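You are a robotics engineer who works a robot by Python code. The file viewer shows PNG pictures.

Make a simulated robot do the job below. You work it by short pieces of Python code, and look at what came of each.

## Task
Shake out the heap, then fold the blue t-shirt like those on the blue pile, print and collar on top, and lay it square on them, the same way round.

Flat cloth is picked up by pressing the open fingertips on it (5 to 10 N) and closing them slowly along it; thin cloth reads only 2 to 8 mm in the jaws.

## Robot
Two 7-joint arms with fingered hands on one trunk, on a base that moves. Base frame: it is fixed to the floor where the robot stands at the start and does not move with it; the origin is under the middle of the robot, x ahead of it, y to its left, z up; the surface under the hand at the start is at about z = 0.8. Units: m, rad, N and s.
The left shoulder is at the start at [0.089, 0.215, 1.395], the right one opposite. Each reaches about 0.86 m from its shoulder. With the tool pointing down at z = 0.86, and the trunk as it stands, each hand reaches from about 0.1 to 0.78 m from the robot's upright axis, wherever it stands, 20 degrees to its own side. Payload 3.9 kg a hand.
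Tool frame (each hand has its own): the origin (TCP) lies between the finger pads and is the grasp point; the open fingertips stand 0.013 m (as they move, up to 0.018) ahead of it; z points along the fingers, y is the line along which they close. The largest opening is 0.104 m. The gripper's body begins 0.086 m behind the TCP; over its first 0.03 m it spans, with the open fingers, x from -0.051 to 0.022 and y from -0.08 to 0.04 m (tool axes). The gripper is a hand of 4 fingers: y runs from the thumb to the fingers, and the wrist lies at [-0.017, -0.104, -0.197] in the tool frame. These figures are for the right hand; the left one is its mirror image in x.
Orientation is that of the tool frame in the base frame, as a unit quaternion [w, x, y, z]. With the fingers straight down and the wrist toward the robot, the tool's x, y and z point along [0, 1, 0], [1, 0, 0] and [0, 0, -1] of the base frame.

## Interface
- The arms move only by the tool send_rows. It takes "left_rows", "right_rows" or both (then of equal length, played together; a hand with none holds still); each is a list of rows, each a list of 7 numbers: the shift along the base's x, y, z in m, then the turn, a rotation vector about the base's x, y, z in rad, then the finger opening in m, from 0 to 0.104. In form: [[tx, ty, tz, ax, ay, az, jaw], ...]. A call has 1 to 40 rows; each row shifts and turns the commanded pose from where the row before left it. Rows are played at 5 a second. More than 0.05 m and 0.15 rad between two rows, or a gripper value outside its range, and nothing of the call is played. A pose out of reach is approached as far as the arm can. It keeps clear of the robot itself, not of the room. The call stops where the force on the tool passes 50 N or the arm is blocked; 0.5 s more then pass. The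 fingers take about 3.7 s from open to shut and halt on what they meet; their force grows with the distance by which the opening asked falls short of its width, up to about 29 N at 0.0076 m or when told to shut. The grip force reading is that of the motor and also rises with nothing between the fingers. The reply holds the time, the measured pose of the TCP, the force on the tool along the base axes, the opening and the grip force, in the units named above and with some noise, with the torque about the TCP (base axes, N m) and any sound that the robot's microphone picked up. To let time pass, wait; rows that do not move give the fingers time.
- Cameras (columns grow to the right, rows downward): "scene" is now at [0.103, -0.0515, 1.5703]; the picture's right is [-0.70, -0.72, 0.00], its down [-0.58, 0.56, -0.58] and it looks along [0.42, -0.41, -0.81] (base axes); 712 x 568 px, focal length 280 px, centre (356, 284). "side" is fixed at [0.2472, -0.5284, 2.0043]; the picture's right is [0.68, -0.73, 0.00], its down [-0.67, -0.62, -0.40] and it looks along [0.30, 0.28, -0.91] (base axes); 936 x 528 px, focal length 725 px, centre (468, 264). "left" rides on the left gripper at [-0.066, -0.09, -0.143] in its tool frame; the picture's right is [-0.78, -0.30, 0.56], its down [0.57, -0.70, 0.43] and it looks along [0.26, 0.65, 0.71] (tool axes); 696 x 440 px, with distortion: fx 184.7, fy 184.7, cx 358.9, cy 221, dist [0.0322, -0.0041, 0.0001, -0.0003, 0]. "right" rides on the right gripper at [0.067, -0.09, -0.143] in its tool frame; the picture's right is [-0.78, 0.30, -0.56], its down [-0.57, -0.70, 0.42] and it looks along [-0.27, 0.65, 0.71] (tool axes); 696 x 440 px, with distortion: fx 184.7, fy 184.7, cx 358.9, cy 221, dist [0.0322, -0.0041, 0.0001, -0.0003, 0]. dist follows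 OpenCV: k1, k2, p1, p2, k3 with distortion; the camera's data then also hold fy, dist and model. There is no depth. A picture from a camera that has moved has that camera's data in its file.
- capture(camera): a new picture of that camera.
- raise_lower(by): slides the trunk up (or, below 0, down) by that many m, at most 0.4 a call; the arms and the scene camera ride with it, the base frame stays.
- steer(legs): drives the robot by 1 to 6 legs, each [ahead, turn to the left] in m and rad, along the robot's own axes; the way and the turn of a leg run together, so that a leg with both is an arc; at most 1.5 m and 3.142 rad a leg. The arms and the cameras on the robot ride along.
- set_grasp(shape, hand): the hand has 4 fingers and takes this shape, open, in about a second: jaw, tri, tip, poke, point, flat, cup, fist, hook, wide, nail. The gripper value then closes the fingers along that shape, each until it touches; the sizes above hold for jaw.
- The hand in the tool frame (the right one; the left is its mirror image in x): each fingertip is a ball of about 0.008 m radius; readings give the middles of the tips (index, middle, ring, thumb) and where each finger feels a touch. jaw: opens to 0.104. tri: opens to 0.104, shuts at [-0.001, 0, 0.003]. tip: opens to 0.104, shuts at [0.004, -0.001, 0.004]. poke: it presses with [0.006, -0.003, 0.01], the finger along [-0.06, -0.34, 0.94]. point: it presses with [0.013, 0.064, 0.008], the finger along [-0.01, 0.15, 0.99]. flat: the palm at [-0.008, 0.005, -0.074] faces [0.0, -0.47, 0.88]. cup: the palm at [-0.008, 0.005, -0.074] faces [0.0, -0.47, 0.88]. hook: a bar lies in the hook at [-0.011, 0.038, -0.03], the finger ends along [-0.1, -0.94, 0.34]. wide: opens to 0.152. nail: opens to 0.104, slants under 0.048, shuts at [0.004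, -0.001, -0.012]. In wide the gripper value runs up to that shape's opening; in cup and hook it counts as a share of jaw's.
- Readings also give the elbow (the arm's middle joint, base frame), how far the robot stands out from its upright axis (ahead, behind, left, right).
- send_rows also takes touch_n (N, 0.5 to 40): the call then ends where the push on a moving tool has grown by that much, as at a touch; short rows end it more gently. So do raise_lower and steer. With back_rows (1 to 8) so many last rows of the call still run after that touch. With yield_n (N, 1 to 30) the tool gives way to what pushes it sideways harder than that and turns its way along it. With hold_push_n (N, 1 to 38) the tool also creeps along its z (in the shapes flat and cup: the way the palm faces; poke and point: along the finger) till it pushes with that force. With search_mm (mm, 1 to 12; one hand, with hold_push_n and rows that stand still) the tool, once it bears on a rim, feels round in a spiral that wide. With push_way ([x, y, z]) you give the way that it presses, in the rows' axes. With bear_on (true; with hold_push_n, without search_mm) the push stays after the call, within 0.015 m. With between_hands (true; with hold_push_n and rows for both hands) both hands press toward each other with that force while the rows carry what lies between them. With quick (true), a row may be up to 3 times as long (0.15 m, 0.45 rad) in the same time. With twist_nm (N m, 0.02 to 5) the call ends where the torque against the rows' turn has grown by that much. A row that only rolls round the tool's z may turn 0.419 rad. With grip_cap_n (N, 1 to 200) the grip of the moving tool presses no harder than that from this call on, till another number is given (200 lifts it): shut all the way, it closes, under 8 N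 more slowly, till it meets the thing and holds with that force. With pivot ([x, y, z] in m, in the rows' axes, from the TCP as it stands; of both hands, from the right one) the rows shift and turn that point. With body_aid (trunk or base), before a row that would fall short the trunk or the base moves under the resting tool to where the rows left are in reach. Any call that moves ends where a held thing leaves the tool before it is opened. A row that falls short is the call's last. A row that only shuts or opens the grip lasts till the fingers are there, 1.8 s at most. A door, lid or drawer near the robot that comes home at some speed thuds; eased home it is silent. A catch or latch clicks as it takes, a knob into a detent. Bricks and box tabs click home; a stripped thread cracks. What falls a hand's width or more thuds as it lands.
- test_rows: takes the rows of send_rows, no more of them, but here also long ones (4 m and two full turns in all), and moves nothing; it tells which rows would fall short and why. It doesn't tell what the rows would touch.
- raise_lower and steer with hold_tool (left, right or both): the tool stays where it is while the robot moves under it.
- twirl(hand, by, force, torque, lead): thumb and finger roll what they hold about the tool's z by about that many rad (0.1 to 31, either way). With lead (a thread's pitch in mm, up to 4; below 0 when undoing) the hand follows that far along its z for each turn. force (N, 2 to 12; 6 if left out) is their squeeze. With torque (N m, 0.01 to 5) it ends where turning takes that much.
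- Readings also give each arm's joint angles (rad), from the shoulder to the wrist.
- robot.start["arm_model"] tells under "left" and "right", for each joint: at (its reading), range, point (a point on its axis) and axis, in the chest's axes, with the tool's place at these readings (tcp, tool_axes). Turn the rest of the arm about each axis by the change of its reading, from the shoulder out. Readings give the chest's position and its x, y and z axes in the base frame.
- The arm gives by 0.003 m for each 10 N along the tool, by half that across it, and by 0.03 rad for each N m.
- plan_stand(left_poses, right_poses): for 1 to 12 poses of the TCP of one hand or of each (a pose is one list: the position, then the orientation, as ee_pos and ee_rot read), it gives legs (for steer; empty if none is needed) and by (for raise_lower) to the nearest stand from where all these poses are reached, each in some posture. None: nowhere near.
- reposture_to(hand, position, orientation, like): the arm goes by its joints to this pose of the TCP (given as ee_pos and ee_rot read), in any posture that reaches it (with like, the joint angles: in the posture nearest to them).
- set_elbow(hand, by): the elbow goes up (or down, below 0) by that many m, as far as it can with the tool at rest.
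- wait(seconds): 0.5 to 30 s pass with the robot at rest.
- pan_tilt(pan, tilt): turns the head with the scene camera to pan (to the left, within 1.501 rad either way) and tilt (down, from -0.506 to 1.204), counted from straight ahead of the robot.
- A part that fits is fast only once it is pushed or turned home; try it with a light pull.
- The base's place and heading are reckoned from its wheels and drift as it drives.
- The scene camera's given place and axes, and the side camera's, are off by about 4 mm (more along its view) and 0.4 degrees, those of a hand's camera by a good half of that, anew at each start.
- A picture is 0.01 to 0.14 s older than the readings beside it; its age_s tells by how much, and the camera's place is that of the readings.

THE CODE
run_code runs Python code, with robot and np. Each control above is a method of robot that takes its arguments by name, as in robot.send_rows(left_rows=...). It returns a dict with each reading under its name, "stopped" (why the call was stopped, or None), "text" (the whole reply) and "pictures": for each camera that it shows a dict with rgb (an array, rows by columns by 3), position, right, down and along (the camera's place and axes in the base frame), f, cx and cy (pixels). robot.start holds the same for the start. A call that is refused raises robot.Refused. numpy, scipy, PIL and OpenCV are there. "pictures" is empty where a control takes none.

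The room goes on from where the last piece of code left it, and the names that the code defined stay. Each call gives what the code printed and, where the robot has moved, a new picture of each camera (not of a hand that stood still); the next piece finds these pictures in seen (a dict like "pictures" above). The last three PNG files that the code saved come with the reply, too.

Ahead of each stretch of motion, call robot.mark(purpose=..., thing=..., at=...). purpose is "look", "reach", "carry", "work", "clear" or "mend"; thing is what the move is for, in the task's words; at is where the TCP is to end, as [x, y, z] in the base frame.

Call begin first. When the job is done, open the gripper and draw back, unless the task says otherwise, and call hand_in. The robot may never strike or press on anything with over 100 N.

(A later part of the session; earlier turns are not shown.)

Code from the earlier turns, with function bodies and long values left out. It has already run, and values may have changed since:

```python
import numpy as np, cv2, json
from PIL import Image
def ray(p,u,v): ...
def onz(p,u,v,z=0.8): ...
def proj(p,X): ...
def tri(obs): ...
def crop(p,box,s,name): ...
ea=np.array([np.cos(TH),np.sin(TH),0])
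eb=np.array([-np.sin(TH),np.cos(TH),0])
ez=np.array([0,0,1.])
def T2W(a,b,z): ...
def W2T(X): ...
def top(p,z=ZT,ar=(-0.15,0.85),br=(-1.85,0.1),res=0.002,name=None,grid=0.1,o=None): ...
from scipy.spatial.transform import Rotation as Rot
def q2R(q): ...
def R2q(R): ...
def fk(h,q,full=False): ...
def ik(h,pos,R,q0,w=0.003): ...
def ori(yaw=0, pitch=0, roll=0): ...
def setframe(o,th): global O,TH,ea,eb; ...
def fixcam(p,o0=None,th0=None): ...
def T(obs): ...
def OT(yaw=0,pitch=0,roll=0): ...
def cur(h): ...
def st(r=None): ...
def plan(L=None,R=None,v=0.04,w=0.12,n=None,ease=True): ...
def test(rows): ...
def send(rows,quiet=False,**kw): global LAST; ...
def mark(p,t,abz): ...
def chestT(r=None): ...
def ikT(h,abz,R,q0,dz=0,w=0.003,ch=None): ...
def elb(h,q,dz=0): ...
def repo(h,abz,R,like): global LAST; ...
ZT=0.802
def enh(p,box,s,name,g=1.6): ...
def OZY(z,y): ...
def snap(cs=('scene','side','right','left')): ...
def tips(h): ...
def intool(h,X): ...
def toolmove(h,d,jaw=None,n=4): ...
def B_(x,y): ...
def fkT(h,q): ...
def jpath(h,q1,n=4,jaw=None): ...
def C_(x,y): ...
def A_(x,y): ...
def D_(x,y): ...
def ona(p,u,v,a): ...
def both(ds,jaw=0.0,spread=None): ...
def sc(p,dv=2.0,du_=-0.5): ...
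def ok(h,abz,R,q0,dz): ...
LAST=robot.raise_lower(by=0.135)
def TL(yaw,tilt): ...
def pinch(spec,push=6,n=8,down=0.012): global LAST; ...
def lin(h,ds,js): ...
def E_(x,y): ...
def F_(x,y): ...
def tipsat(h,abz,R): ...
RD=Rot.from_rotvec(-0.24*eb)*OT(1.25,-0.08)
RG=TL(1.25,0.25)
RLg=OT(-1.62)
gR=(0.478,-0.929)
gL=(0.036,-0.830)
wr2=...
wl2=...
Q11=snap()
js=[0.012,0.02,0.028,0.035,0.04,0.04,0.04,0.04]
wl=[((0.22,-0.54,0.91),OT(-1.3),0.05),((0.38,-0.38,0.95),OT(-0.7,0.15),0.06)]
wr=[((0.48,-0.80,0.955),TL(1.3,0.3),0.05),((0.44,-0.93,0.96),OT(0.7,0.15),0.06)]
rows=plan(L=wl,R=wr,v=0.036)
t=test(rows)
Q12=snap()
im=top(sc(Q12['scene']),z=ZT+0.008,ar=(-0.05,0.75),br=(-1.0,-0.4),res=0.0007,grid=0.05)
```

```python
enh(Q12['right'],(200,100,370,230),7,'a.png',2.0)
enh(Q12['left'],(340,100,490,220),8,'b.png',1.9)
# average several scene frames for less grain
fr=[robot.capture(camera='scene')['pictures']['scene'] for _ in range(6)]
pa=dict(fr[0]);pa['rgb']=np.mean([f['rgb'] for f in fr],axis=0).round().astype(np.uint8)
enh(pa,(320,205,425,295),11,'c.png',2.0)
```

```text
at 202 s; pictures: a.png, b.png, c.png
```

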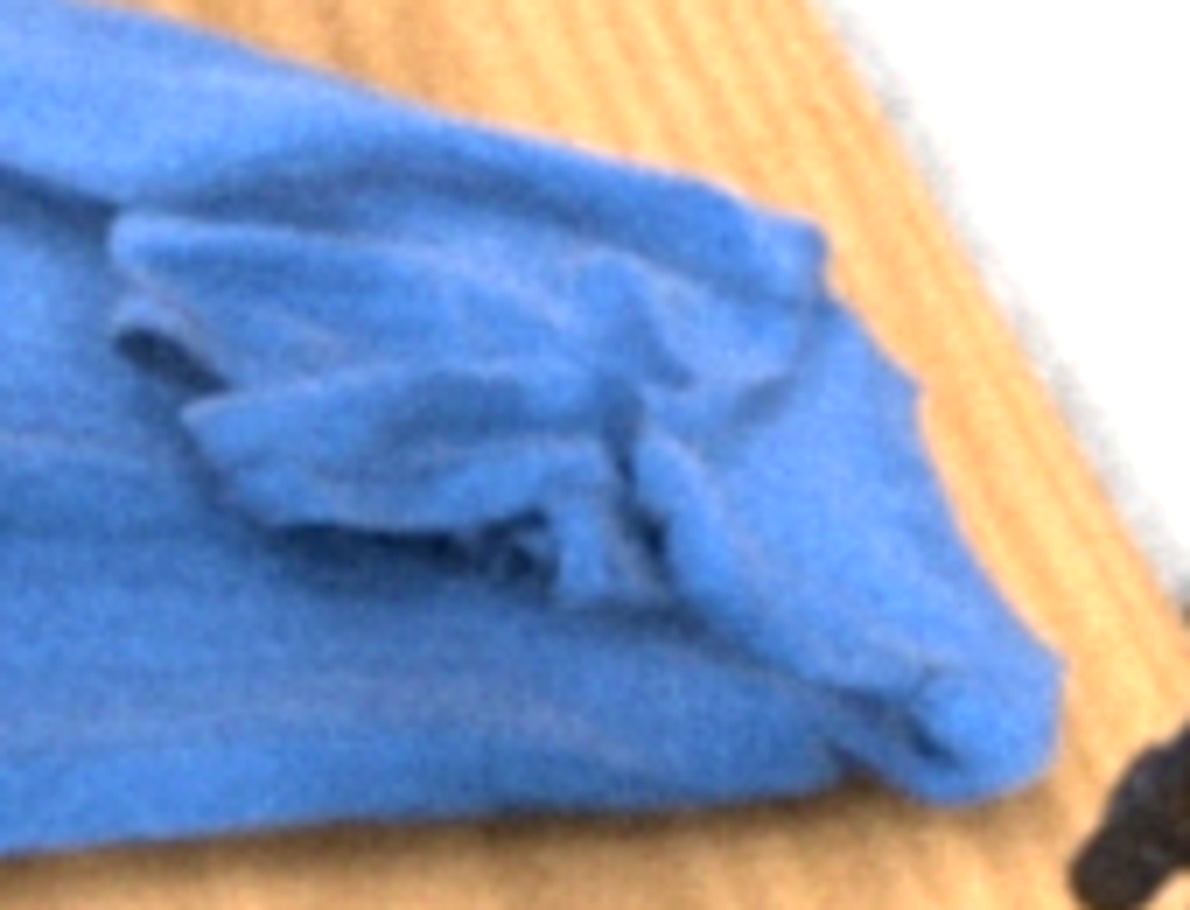

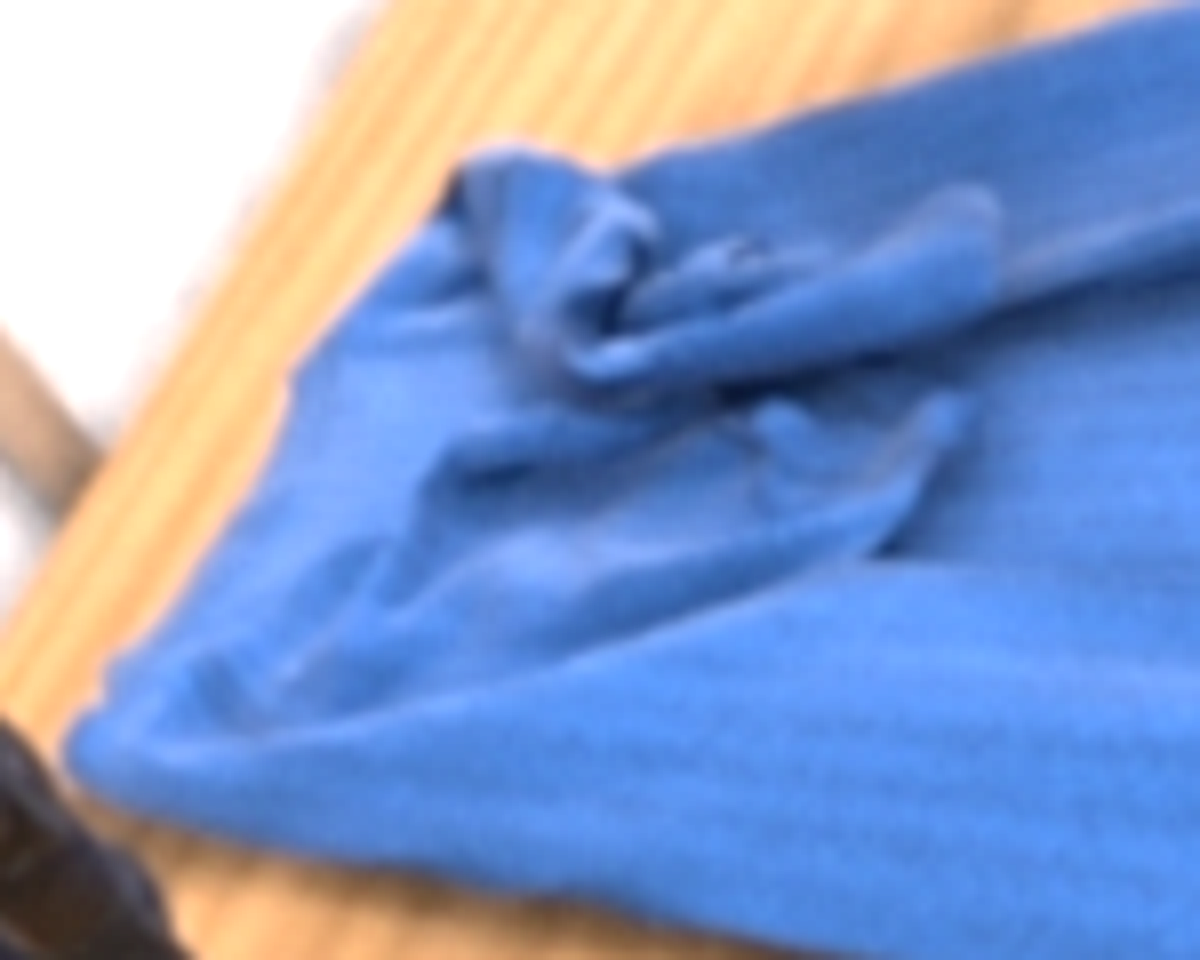

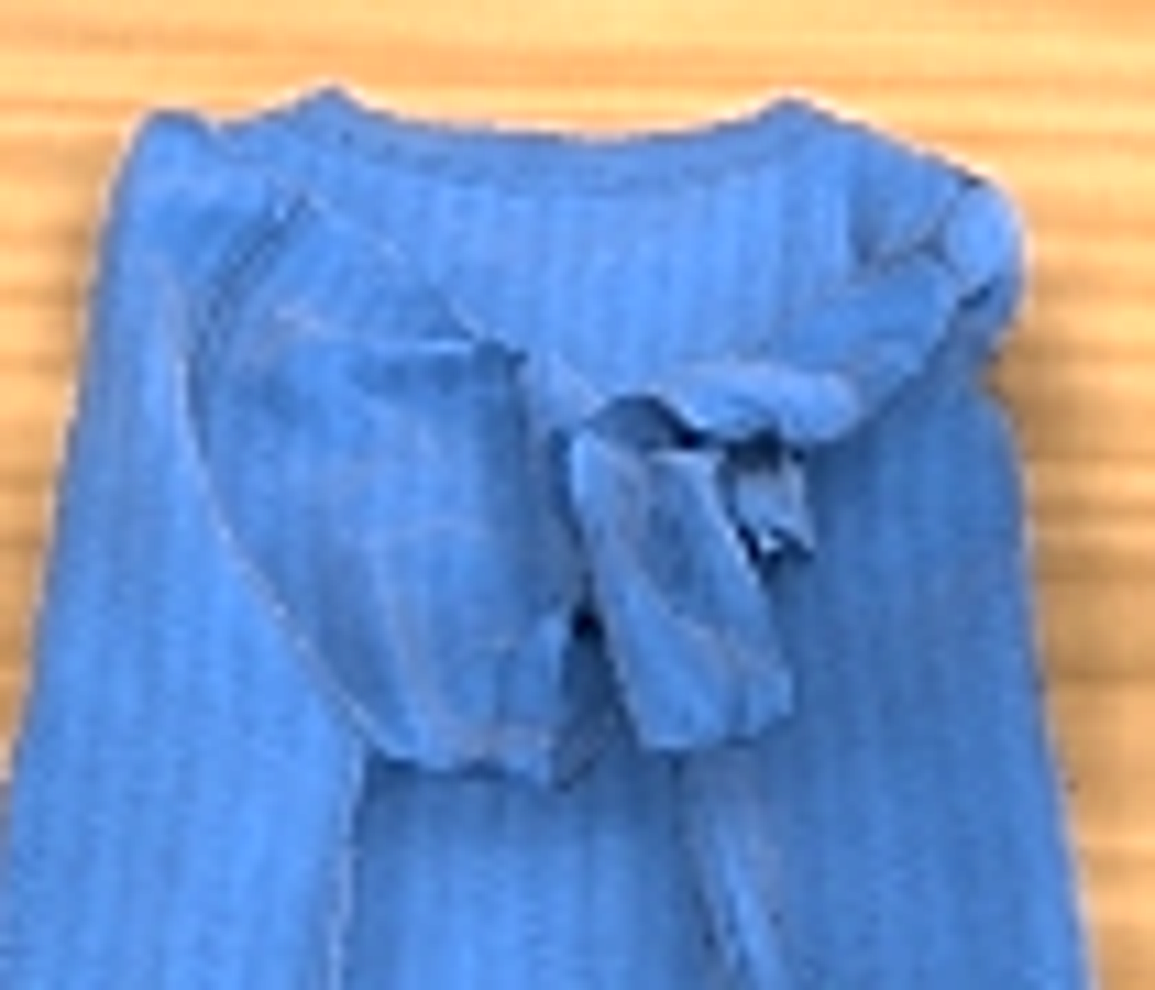

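```python
pS=sc(pa)
def A_(x,y): return (pS,320+x/11-.5,205+y/11-.5)
def R_(x,y): return (Q12['right'],200+x/7-.5,100+y/7-.5)
def L_(x,y): return (Q12['left'],340+x/8-.5,100+y/8-.5)
for n,o in dict(wall_nl=[A_(645,745),R_(185,415),L_(995,285)],wall_nr=[A_(790,700),R_(265,520),L_(975,195)],wall_fl=[A_(578,440),R_(590,375),L_(590,368)],wall_fr=[A_(715,457),R_(595,445)],
   tip=[A_(775,545),R_(565,595),L_(745,245)],ridge=[A_(850,415),R_(690,540),L_(640,215)],shoulder=[A_(985,225),R_(985,715),L_(500,165)],lsleeve=[A_(545,775),R_(120,335),L_(945,405)],lshoulder=[A_(160,118),R_(815,228),L_(75,745)],neckL=[A_(333,90),R_(918,385),L_(110,665)],neckR=[A_(795,100),L_(290,375)]).items():
    print(n,T(o))
```

```text
wall_nl (array([ 0.404, -0.678,  0.833]), [array([1.7, 0.5]), array([-2.2, -1.9]), array([-2.5,  1.9])])
wall_nr (array([ 0.414, -0.712,  0.836]), [array([0.5, 0.9]), array([ 0.8, -1. ]), array([-0.6,  0.2])])
wall_fl (array([ 0.498, -0.663,  0.849]), [array([1.2, 0.2]), array([-2.4, -0.3]), array([-2.5,  0.6])])
wall_fr (array([ 0.49 , -0.695,  0.852]), [array([-0. , -0.4]), array([-0.5,  0.3])])
tip (array([ 0.479, -0.721,  0.828]), [array([ 2.4, -0.2]), array([-1.3, -2.3]), array([-1. ,  2.5])])
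ridge (array([ 0.505, -0.729,  0.85 ]), [array([-1.4,  0.1]), array([-0.4,  1.9]), array([-0.5, -1.8])])
shoulder (array([ 0.583, -0.782,  0.845]), [array([0.6, 0.4]), array([-0.9,  0. ]), array([-1.3, -0. ])])
lsleeve (array([ 0.402, -0.649,  0.827]), [array([ 0.6, -0.3]), array([ 0.4, -0.8]), array([0.7, 0.9])])
lshoulder (array([ 0.64 , -0.544,  0.838]), [array([0.8, 0.4]), array([-0.5, -0.1]), array([-1.2,  0.2])])
neckL (array([ 0.679, -0.595,  0.817]), [array([0.9, 0.3]), array([-0.2, -0.4]), array([-0.7,  0.4])])
neckR (array([ 0.669, -0.736,  0.819]), [array([0.1, 0.4]), array([-0.4, -0.1])])
at 202 s; pictures: none, as the robot has not moved
```

```python
RS=Rot.from_rotvec(-0.12*eb)*OT(1.2,0.3)
gS=(0.478,-0.715,0.838)
print(tipsat('right',gS,RS))
wr=[((0.455,-0.83,0.93),OT(1.0,0.25),0.06),((0.468,-0.745,0.885),RS,0.06)]
t=test(plan(R=wr+[(gS,RS,0.06),((0.485,-0.68,0.89),RS,0),((0.50,-0.585,0.845),TL(1.5,0.3),0)],v=0.03))
if 'every row' in t:
    mark('mend','right sleeve of the blue t-shirt',gS)
    send(plan(R=wr,v=0.03))
    fr=[robot.capture(camera='right')['pictures']['right'] for _ in range(4)]
    Q13=dict(fr[0]);Q13['rgb']=np.mean([f['rgb'] for f in fr],axis=0).round().astype(np.uint8)
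    enh(Q13,(230,170,420,340),6,'a.png',2.1)
```

```text
[[ 0.481  -0.6776  0.8453]
 [ 0.5005 -0.6844  0.8484]
 [ 0.5202 -0.6931  0.8543]
 [ 0.4674 -0.749   0.8217]]
test 16 every row is in reach
right fingertips at the last pose, as now bent (base frame): [[0.717, -0.761, 0.839], [0.736, -0.768, 0.846], [0.754, -0.776, 0.856], [0.696, -0.834, 0.842]]
t 204.4 stopped None chest [-0.209 -0.602  1.254] head -0.013
  left [ 0.3801 -0.3797  0.9496] F [0.2, 0.7, -0.3] w 0.0586 g 0.1 q [0.305, 1.026, -0.431, 1.951, 1.11, -0.883, -0.063] elb [-0.03 -0.15  1.11]
  right [ 0.4684 -0.7446  0.8854] F [1.5, 0.7, 0.0] w 0.0626 g 0.0 q [0.592, 0.328, -0.115, 1.211, 1.223, -1.197, -1.185] elb [ 0.06 -0.9   1.04]
  > right joints allow a turn about the tool's z of: [1.222, -0.698]
at 204 s; pictures: scene, right, side, a.png
```

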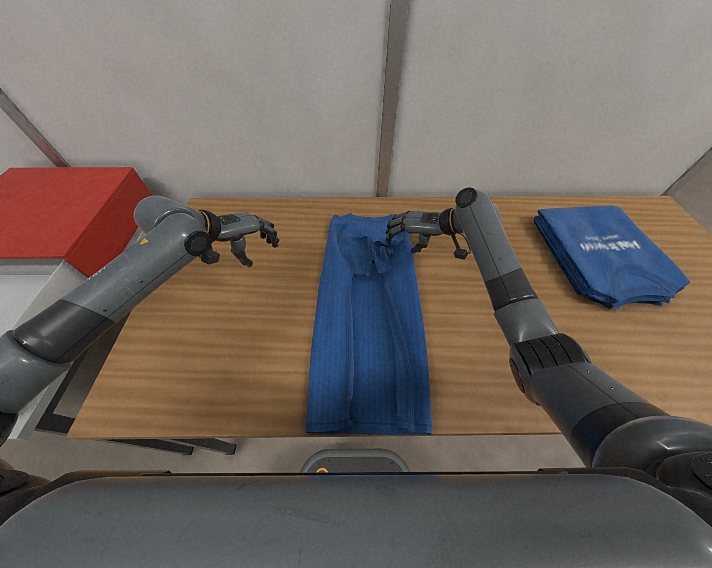

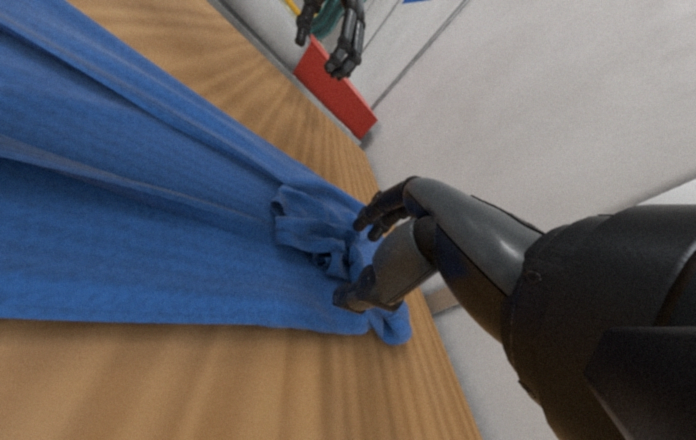

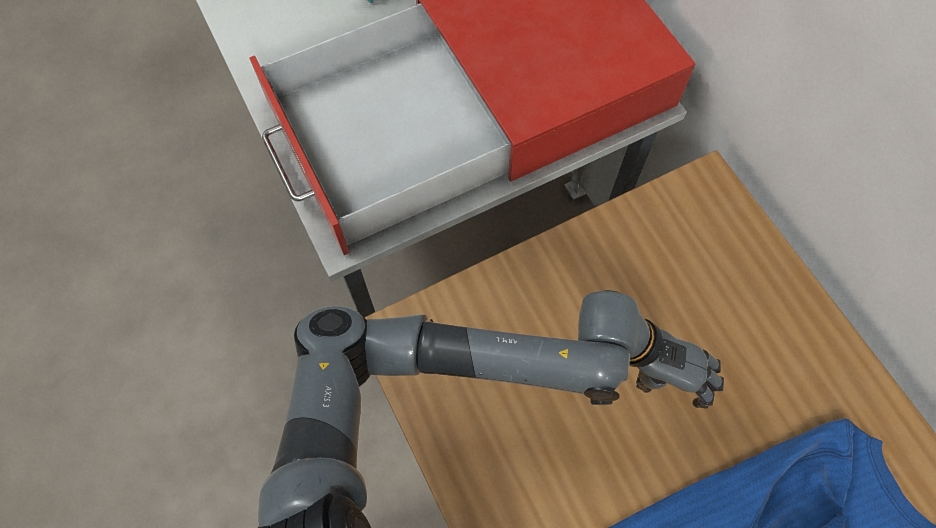

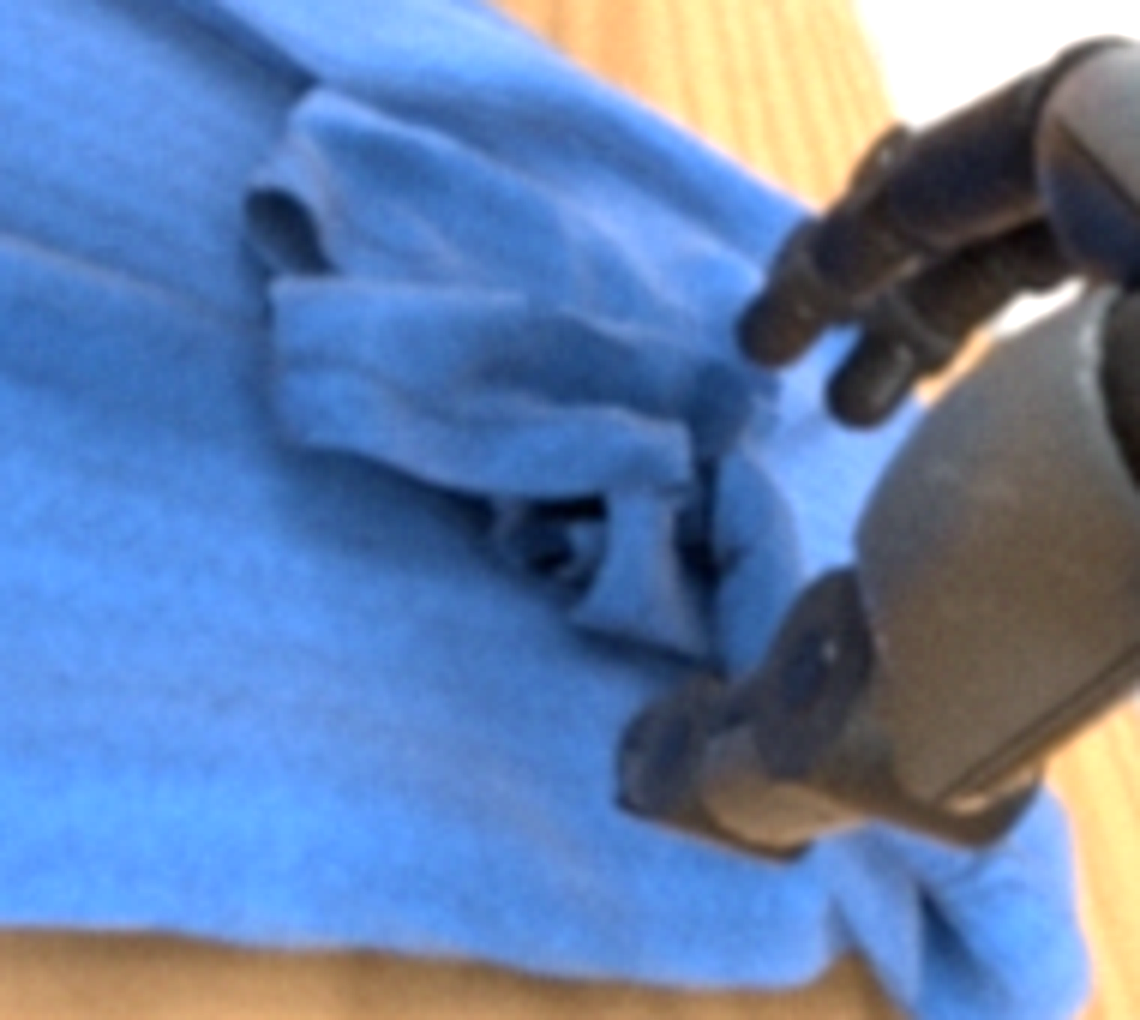

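```python
st()
```

```text
t 204.4 stopped None chest [-0.209 -0.602  1.254] head -0.013
  left [ 0.3801 -0.3797  0.9496] F [0.2, 0.7, -0.3] w 0.0586 g 0.1 q [0.305, 1.026, -0.431, 1.951, 1.11, -0.883, -0.063] elb [-0.03 -0.15  1.11]
  right [ 0.4684 -0.7446  0.8854] F [1.5, 0.7, 0.0] w 0.0626 g 0.0 q [0.592, 0.328, -0.115, 1.211, 1.223, -1.197, -1.185] elb [ 0.06 -0.9   1.04]
  > right joints allow a turn about the tool's z of: [1.222, -0.698]
at 204 s; pictures: none, as the robot has not moved
```

```python
P=snap()
enh(P['right'],(150,40,600,440),2.4,'r.png',1.4)
enh(P['scene'],(200,80,560,440),3,'s.png',1.4)
enh(P['left'],(0,0,696,440),1.6,'l.png',1.4)
print(np.round(RS.as_matrix().T@np.c_[ea,eb,ez],3))
print(tipsat('right',(0.478,-0.715,0.838),RS))
```

```text
[[-0.925  0.362 -0.112]
 [ 0.308  0.89   0.335]
 [ 0.221  0.275 -0.936]]
[[ 0.481  -0.6776  0.8453]
 [ 0.5005 -0.6844  0.8484]
 [ 0.5202 -0.6931  0.8543]
 [ 0.4674 -0.749   0.8217]]
at 204 s; pictures: r.png, s.png, l.png
```

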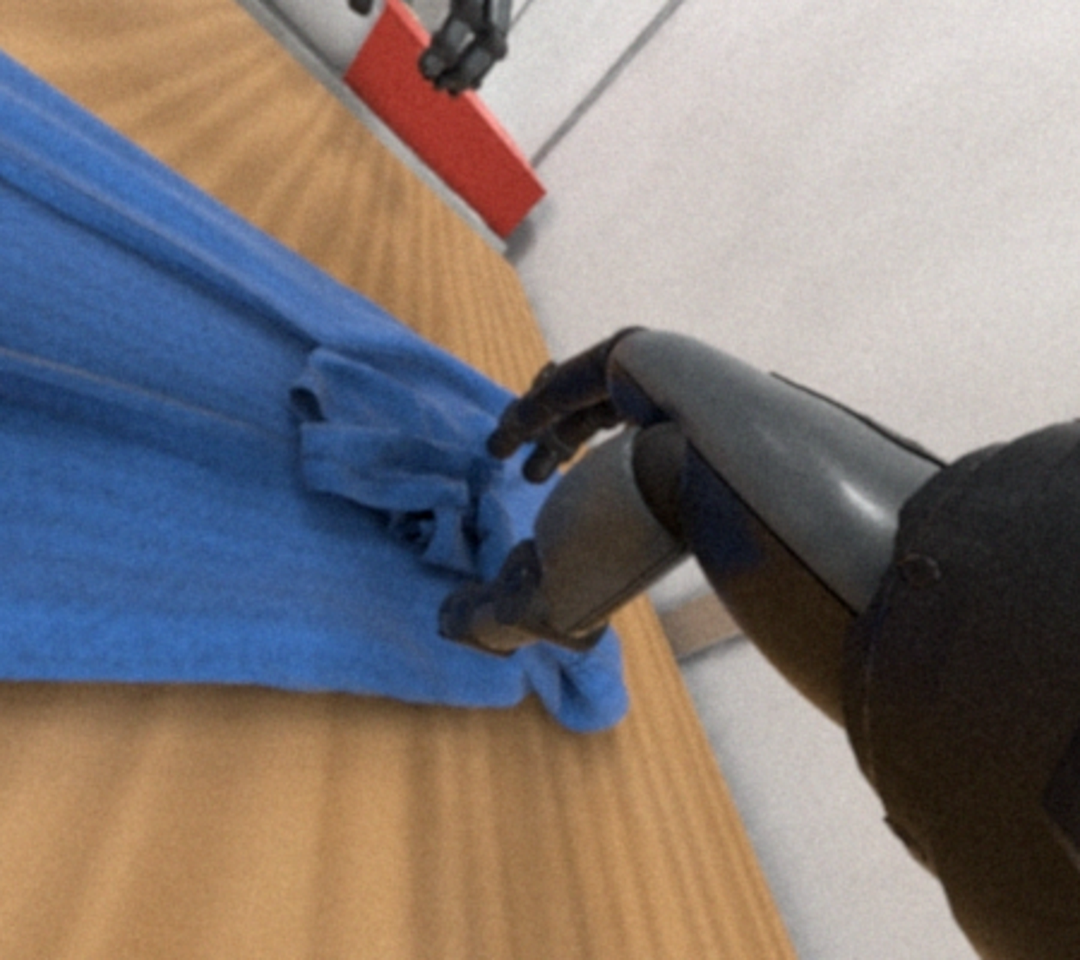

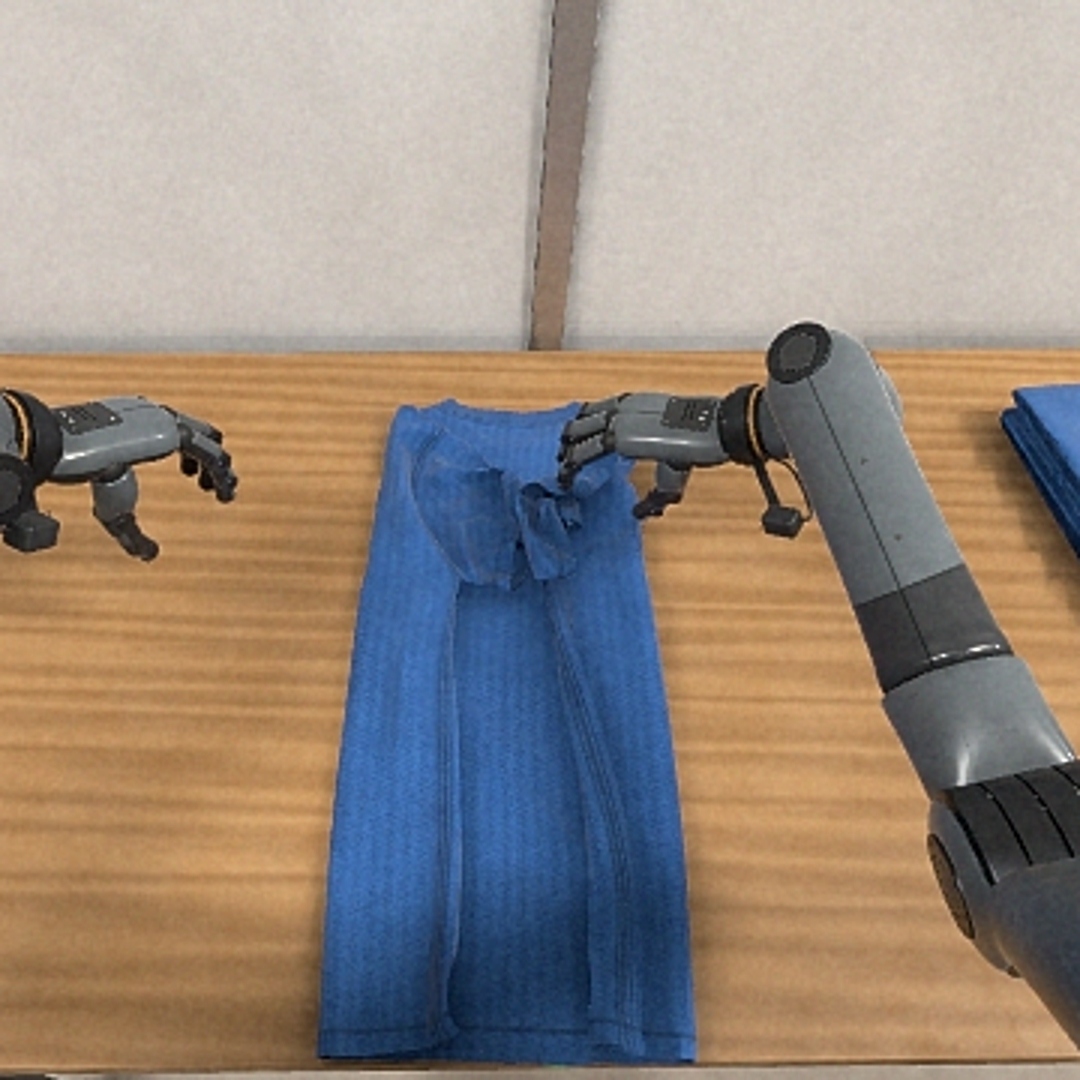

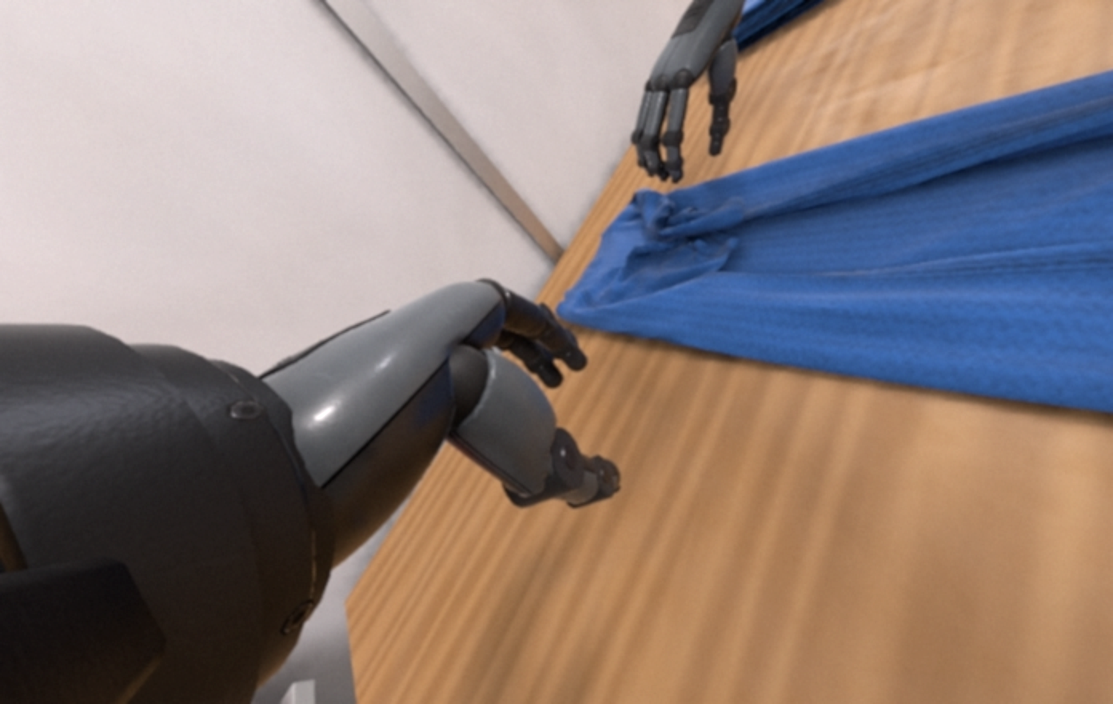

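```python
mark('mend','blue t-shirt right sleeve',(0.478,-0.715,0.838))
rows=plan(R=[((0.472,-0.735,0.852),RS,0.06),((0.478,-0.715,0.838),RS,0.06)],v=0.02)
test(rows)
send(rows)
P=snap()
enh(P['right'],(150,40,600,440),2.4,'r.png',1.4)
enh(P['left'],(300,40,560,240),4,'l.png',1.4)
enh(P['scene'],(300,160,480,320),6,'s.png',1.4)
```

```text
test 5 every row is in reach
right fingertips at the last pose, as now bent (base frame): [[0.662, -0.88, 0.846], [0.678, -0.893, 0.849], [0.694, -0.907, 0.855], [0.625, -0.943, 0.822]]
t 205.8 stopped None chest [-0.209 -0.602  1.254] head -0.013
  left [ 0.3798 -0.3797  0.9498] F [0.0, 0.8, 0.1] w 0.0586 g 0.1 q [0.305, 1.026, -0.431, 1.951, 1.11, -0.883, -0.063] elb [-0.03 -0.15  1.11]
  right [ 0.4782 -0.7159  0.838 ] F [1.2, 0.6, 0.2] w 0.0513 g 7.3 q [0.658, 0.255, -0.145, 0.997, 1.237, -1.1, -1.323] elb [ 0.07 -0.87  1.05]
  > right joints allow a turn about the tool's z of: [1.047, -0.349]
at 206 s; pictures: scene, right, side, r.png, l.png, s.png
```

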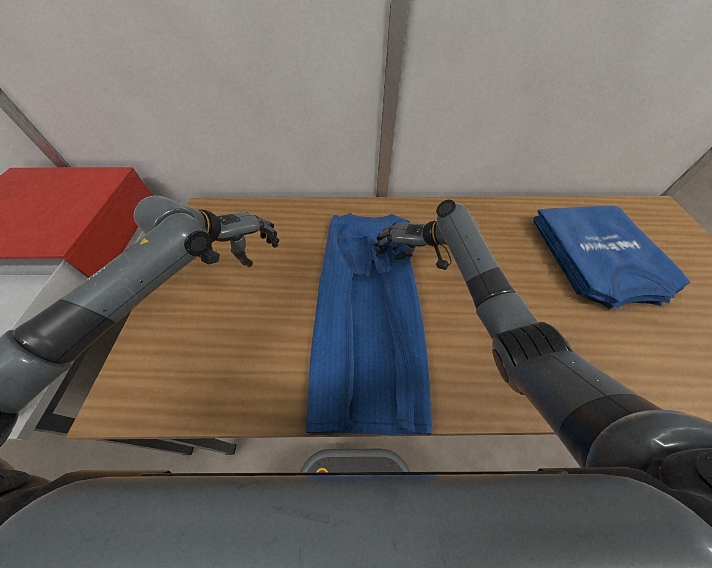

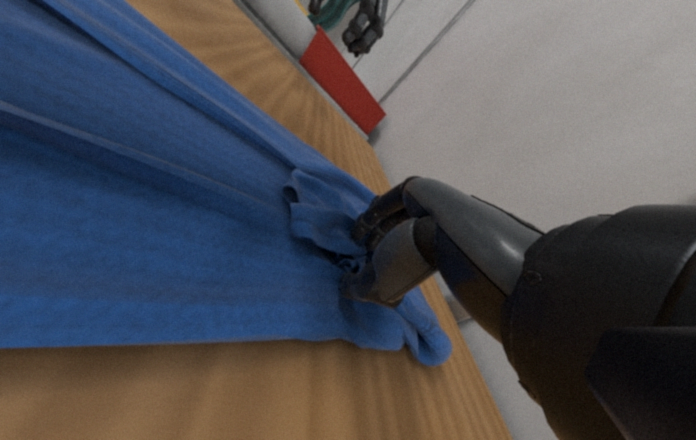

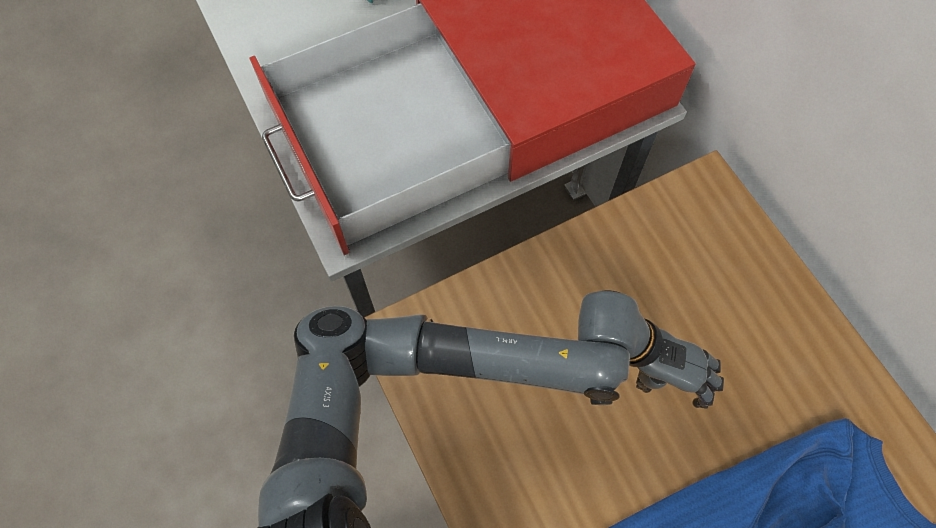

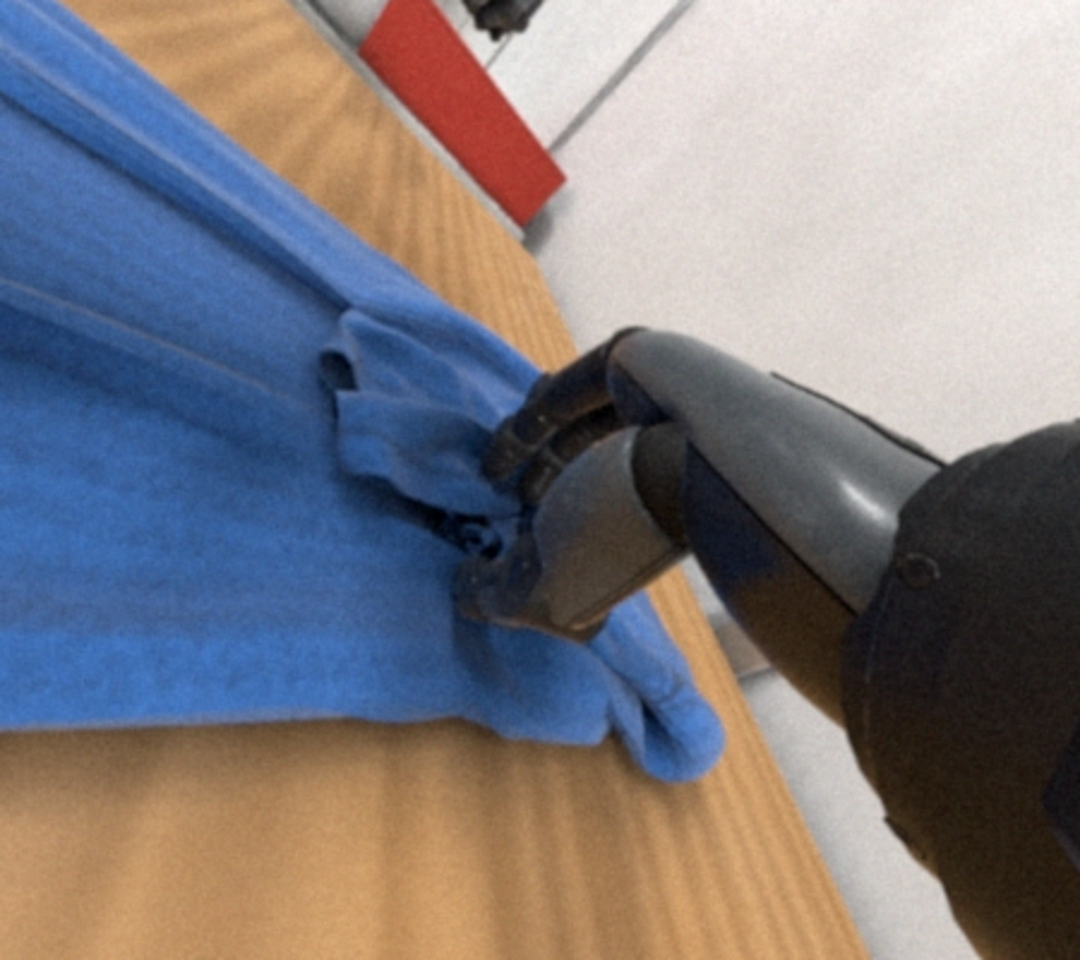

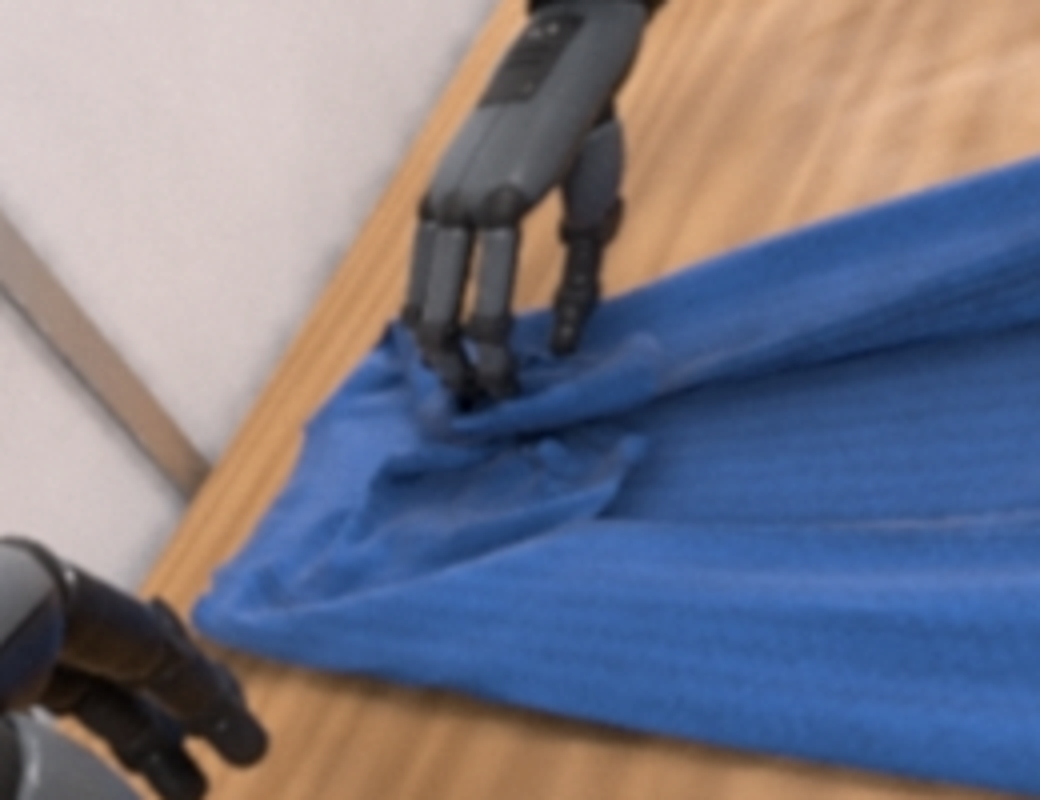

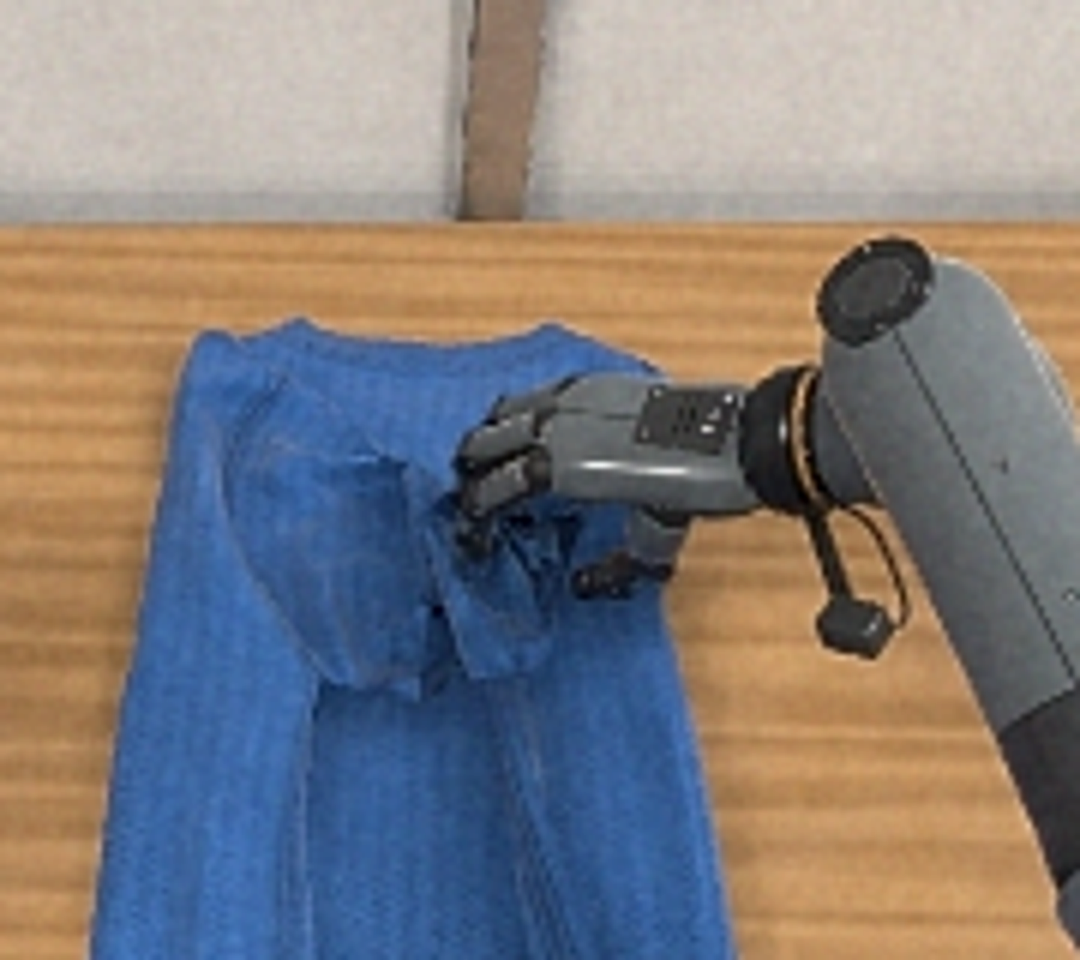

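```python
print(LAST['right_fingertips'], [l for l in LAST['text'].split('\n') if 'touch' in l])
rows=toolmove('right',[0,0.010,0],0.0,n=8)
rows['right_rows']+= [[0,0,0,0,0,0,0.0]]*3
send(rows)
print(LAST['right_fingertips'])
P=snap()
enh(P['right'],(220,120,500,400),3.6,'r.png',1.5)
enh(P['left'],(300,40,560,240),4,'l.png',1.4)
enh(P['scene'],(300,160,480,320),6,'s.png',1.4)
```

```text
[[0.0097, 0.0327, 0.0047], [-0.0111, 0.0346, 0.0032], [-0.0323, 0.0332, 0.0003], [-0.0001, -0.0321, 0.0028]] []
t 209.2 stopped None chest [-0.209 -0.602  1.254] head -0.013
  left [ 0.38   -0.3797  0.9497] F [0.2, 0.6, -0.1] w 0.0586 g 0.0 q [0.305, 1.026, -0.431, 1.951, 1.11, -0.883, -0.063] elb [-0.03 -0.15  1.11]
  right [ 0.4811 -0.7066  0.8408] F [1.1, 0.5, 0.0] w 0.003 g 29.2 q [0.672, 0.243, -0.152, 0.99, 1.229, -1.089, -1.311] elb [ 0.07 -0.87  1.05]
  > left_mean force: [0.11, 0.57, -0.1]
  > right_mean force: [1.25, 0.49, -0.2]
  > right joints allow a turn about the tool's z of: [1.047, -0.349]
[[0.0081, 0.0085, 0.0035], [-0.0106, 0.0076, 0.0017], [-0.0301, 0.0059, 0.0012], [0.0008, 0.0056, -0.0032]]
at 210 s; pictures: scene, right, side, r.png, l.png, s.png
```

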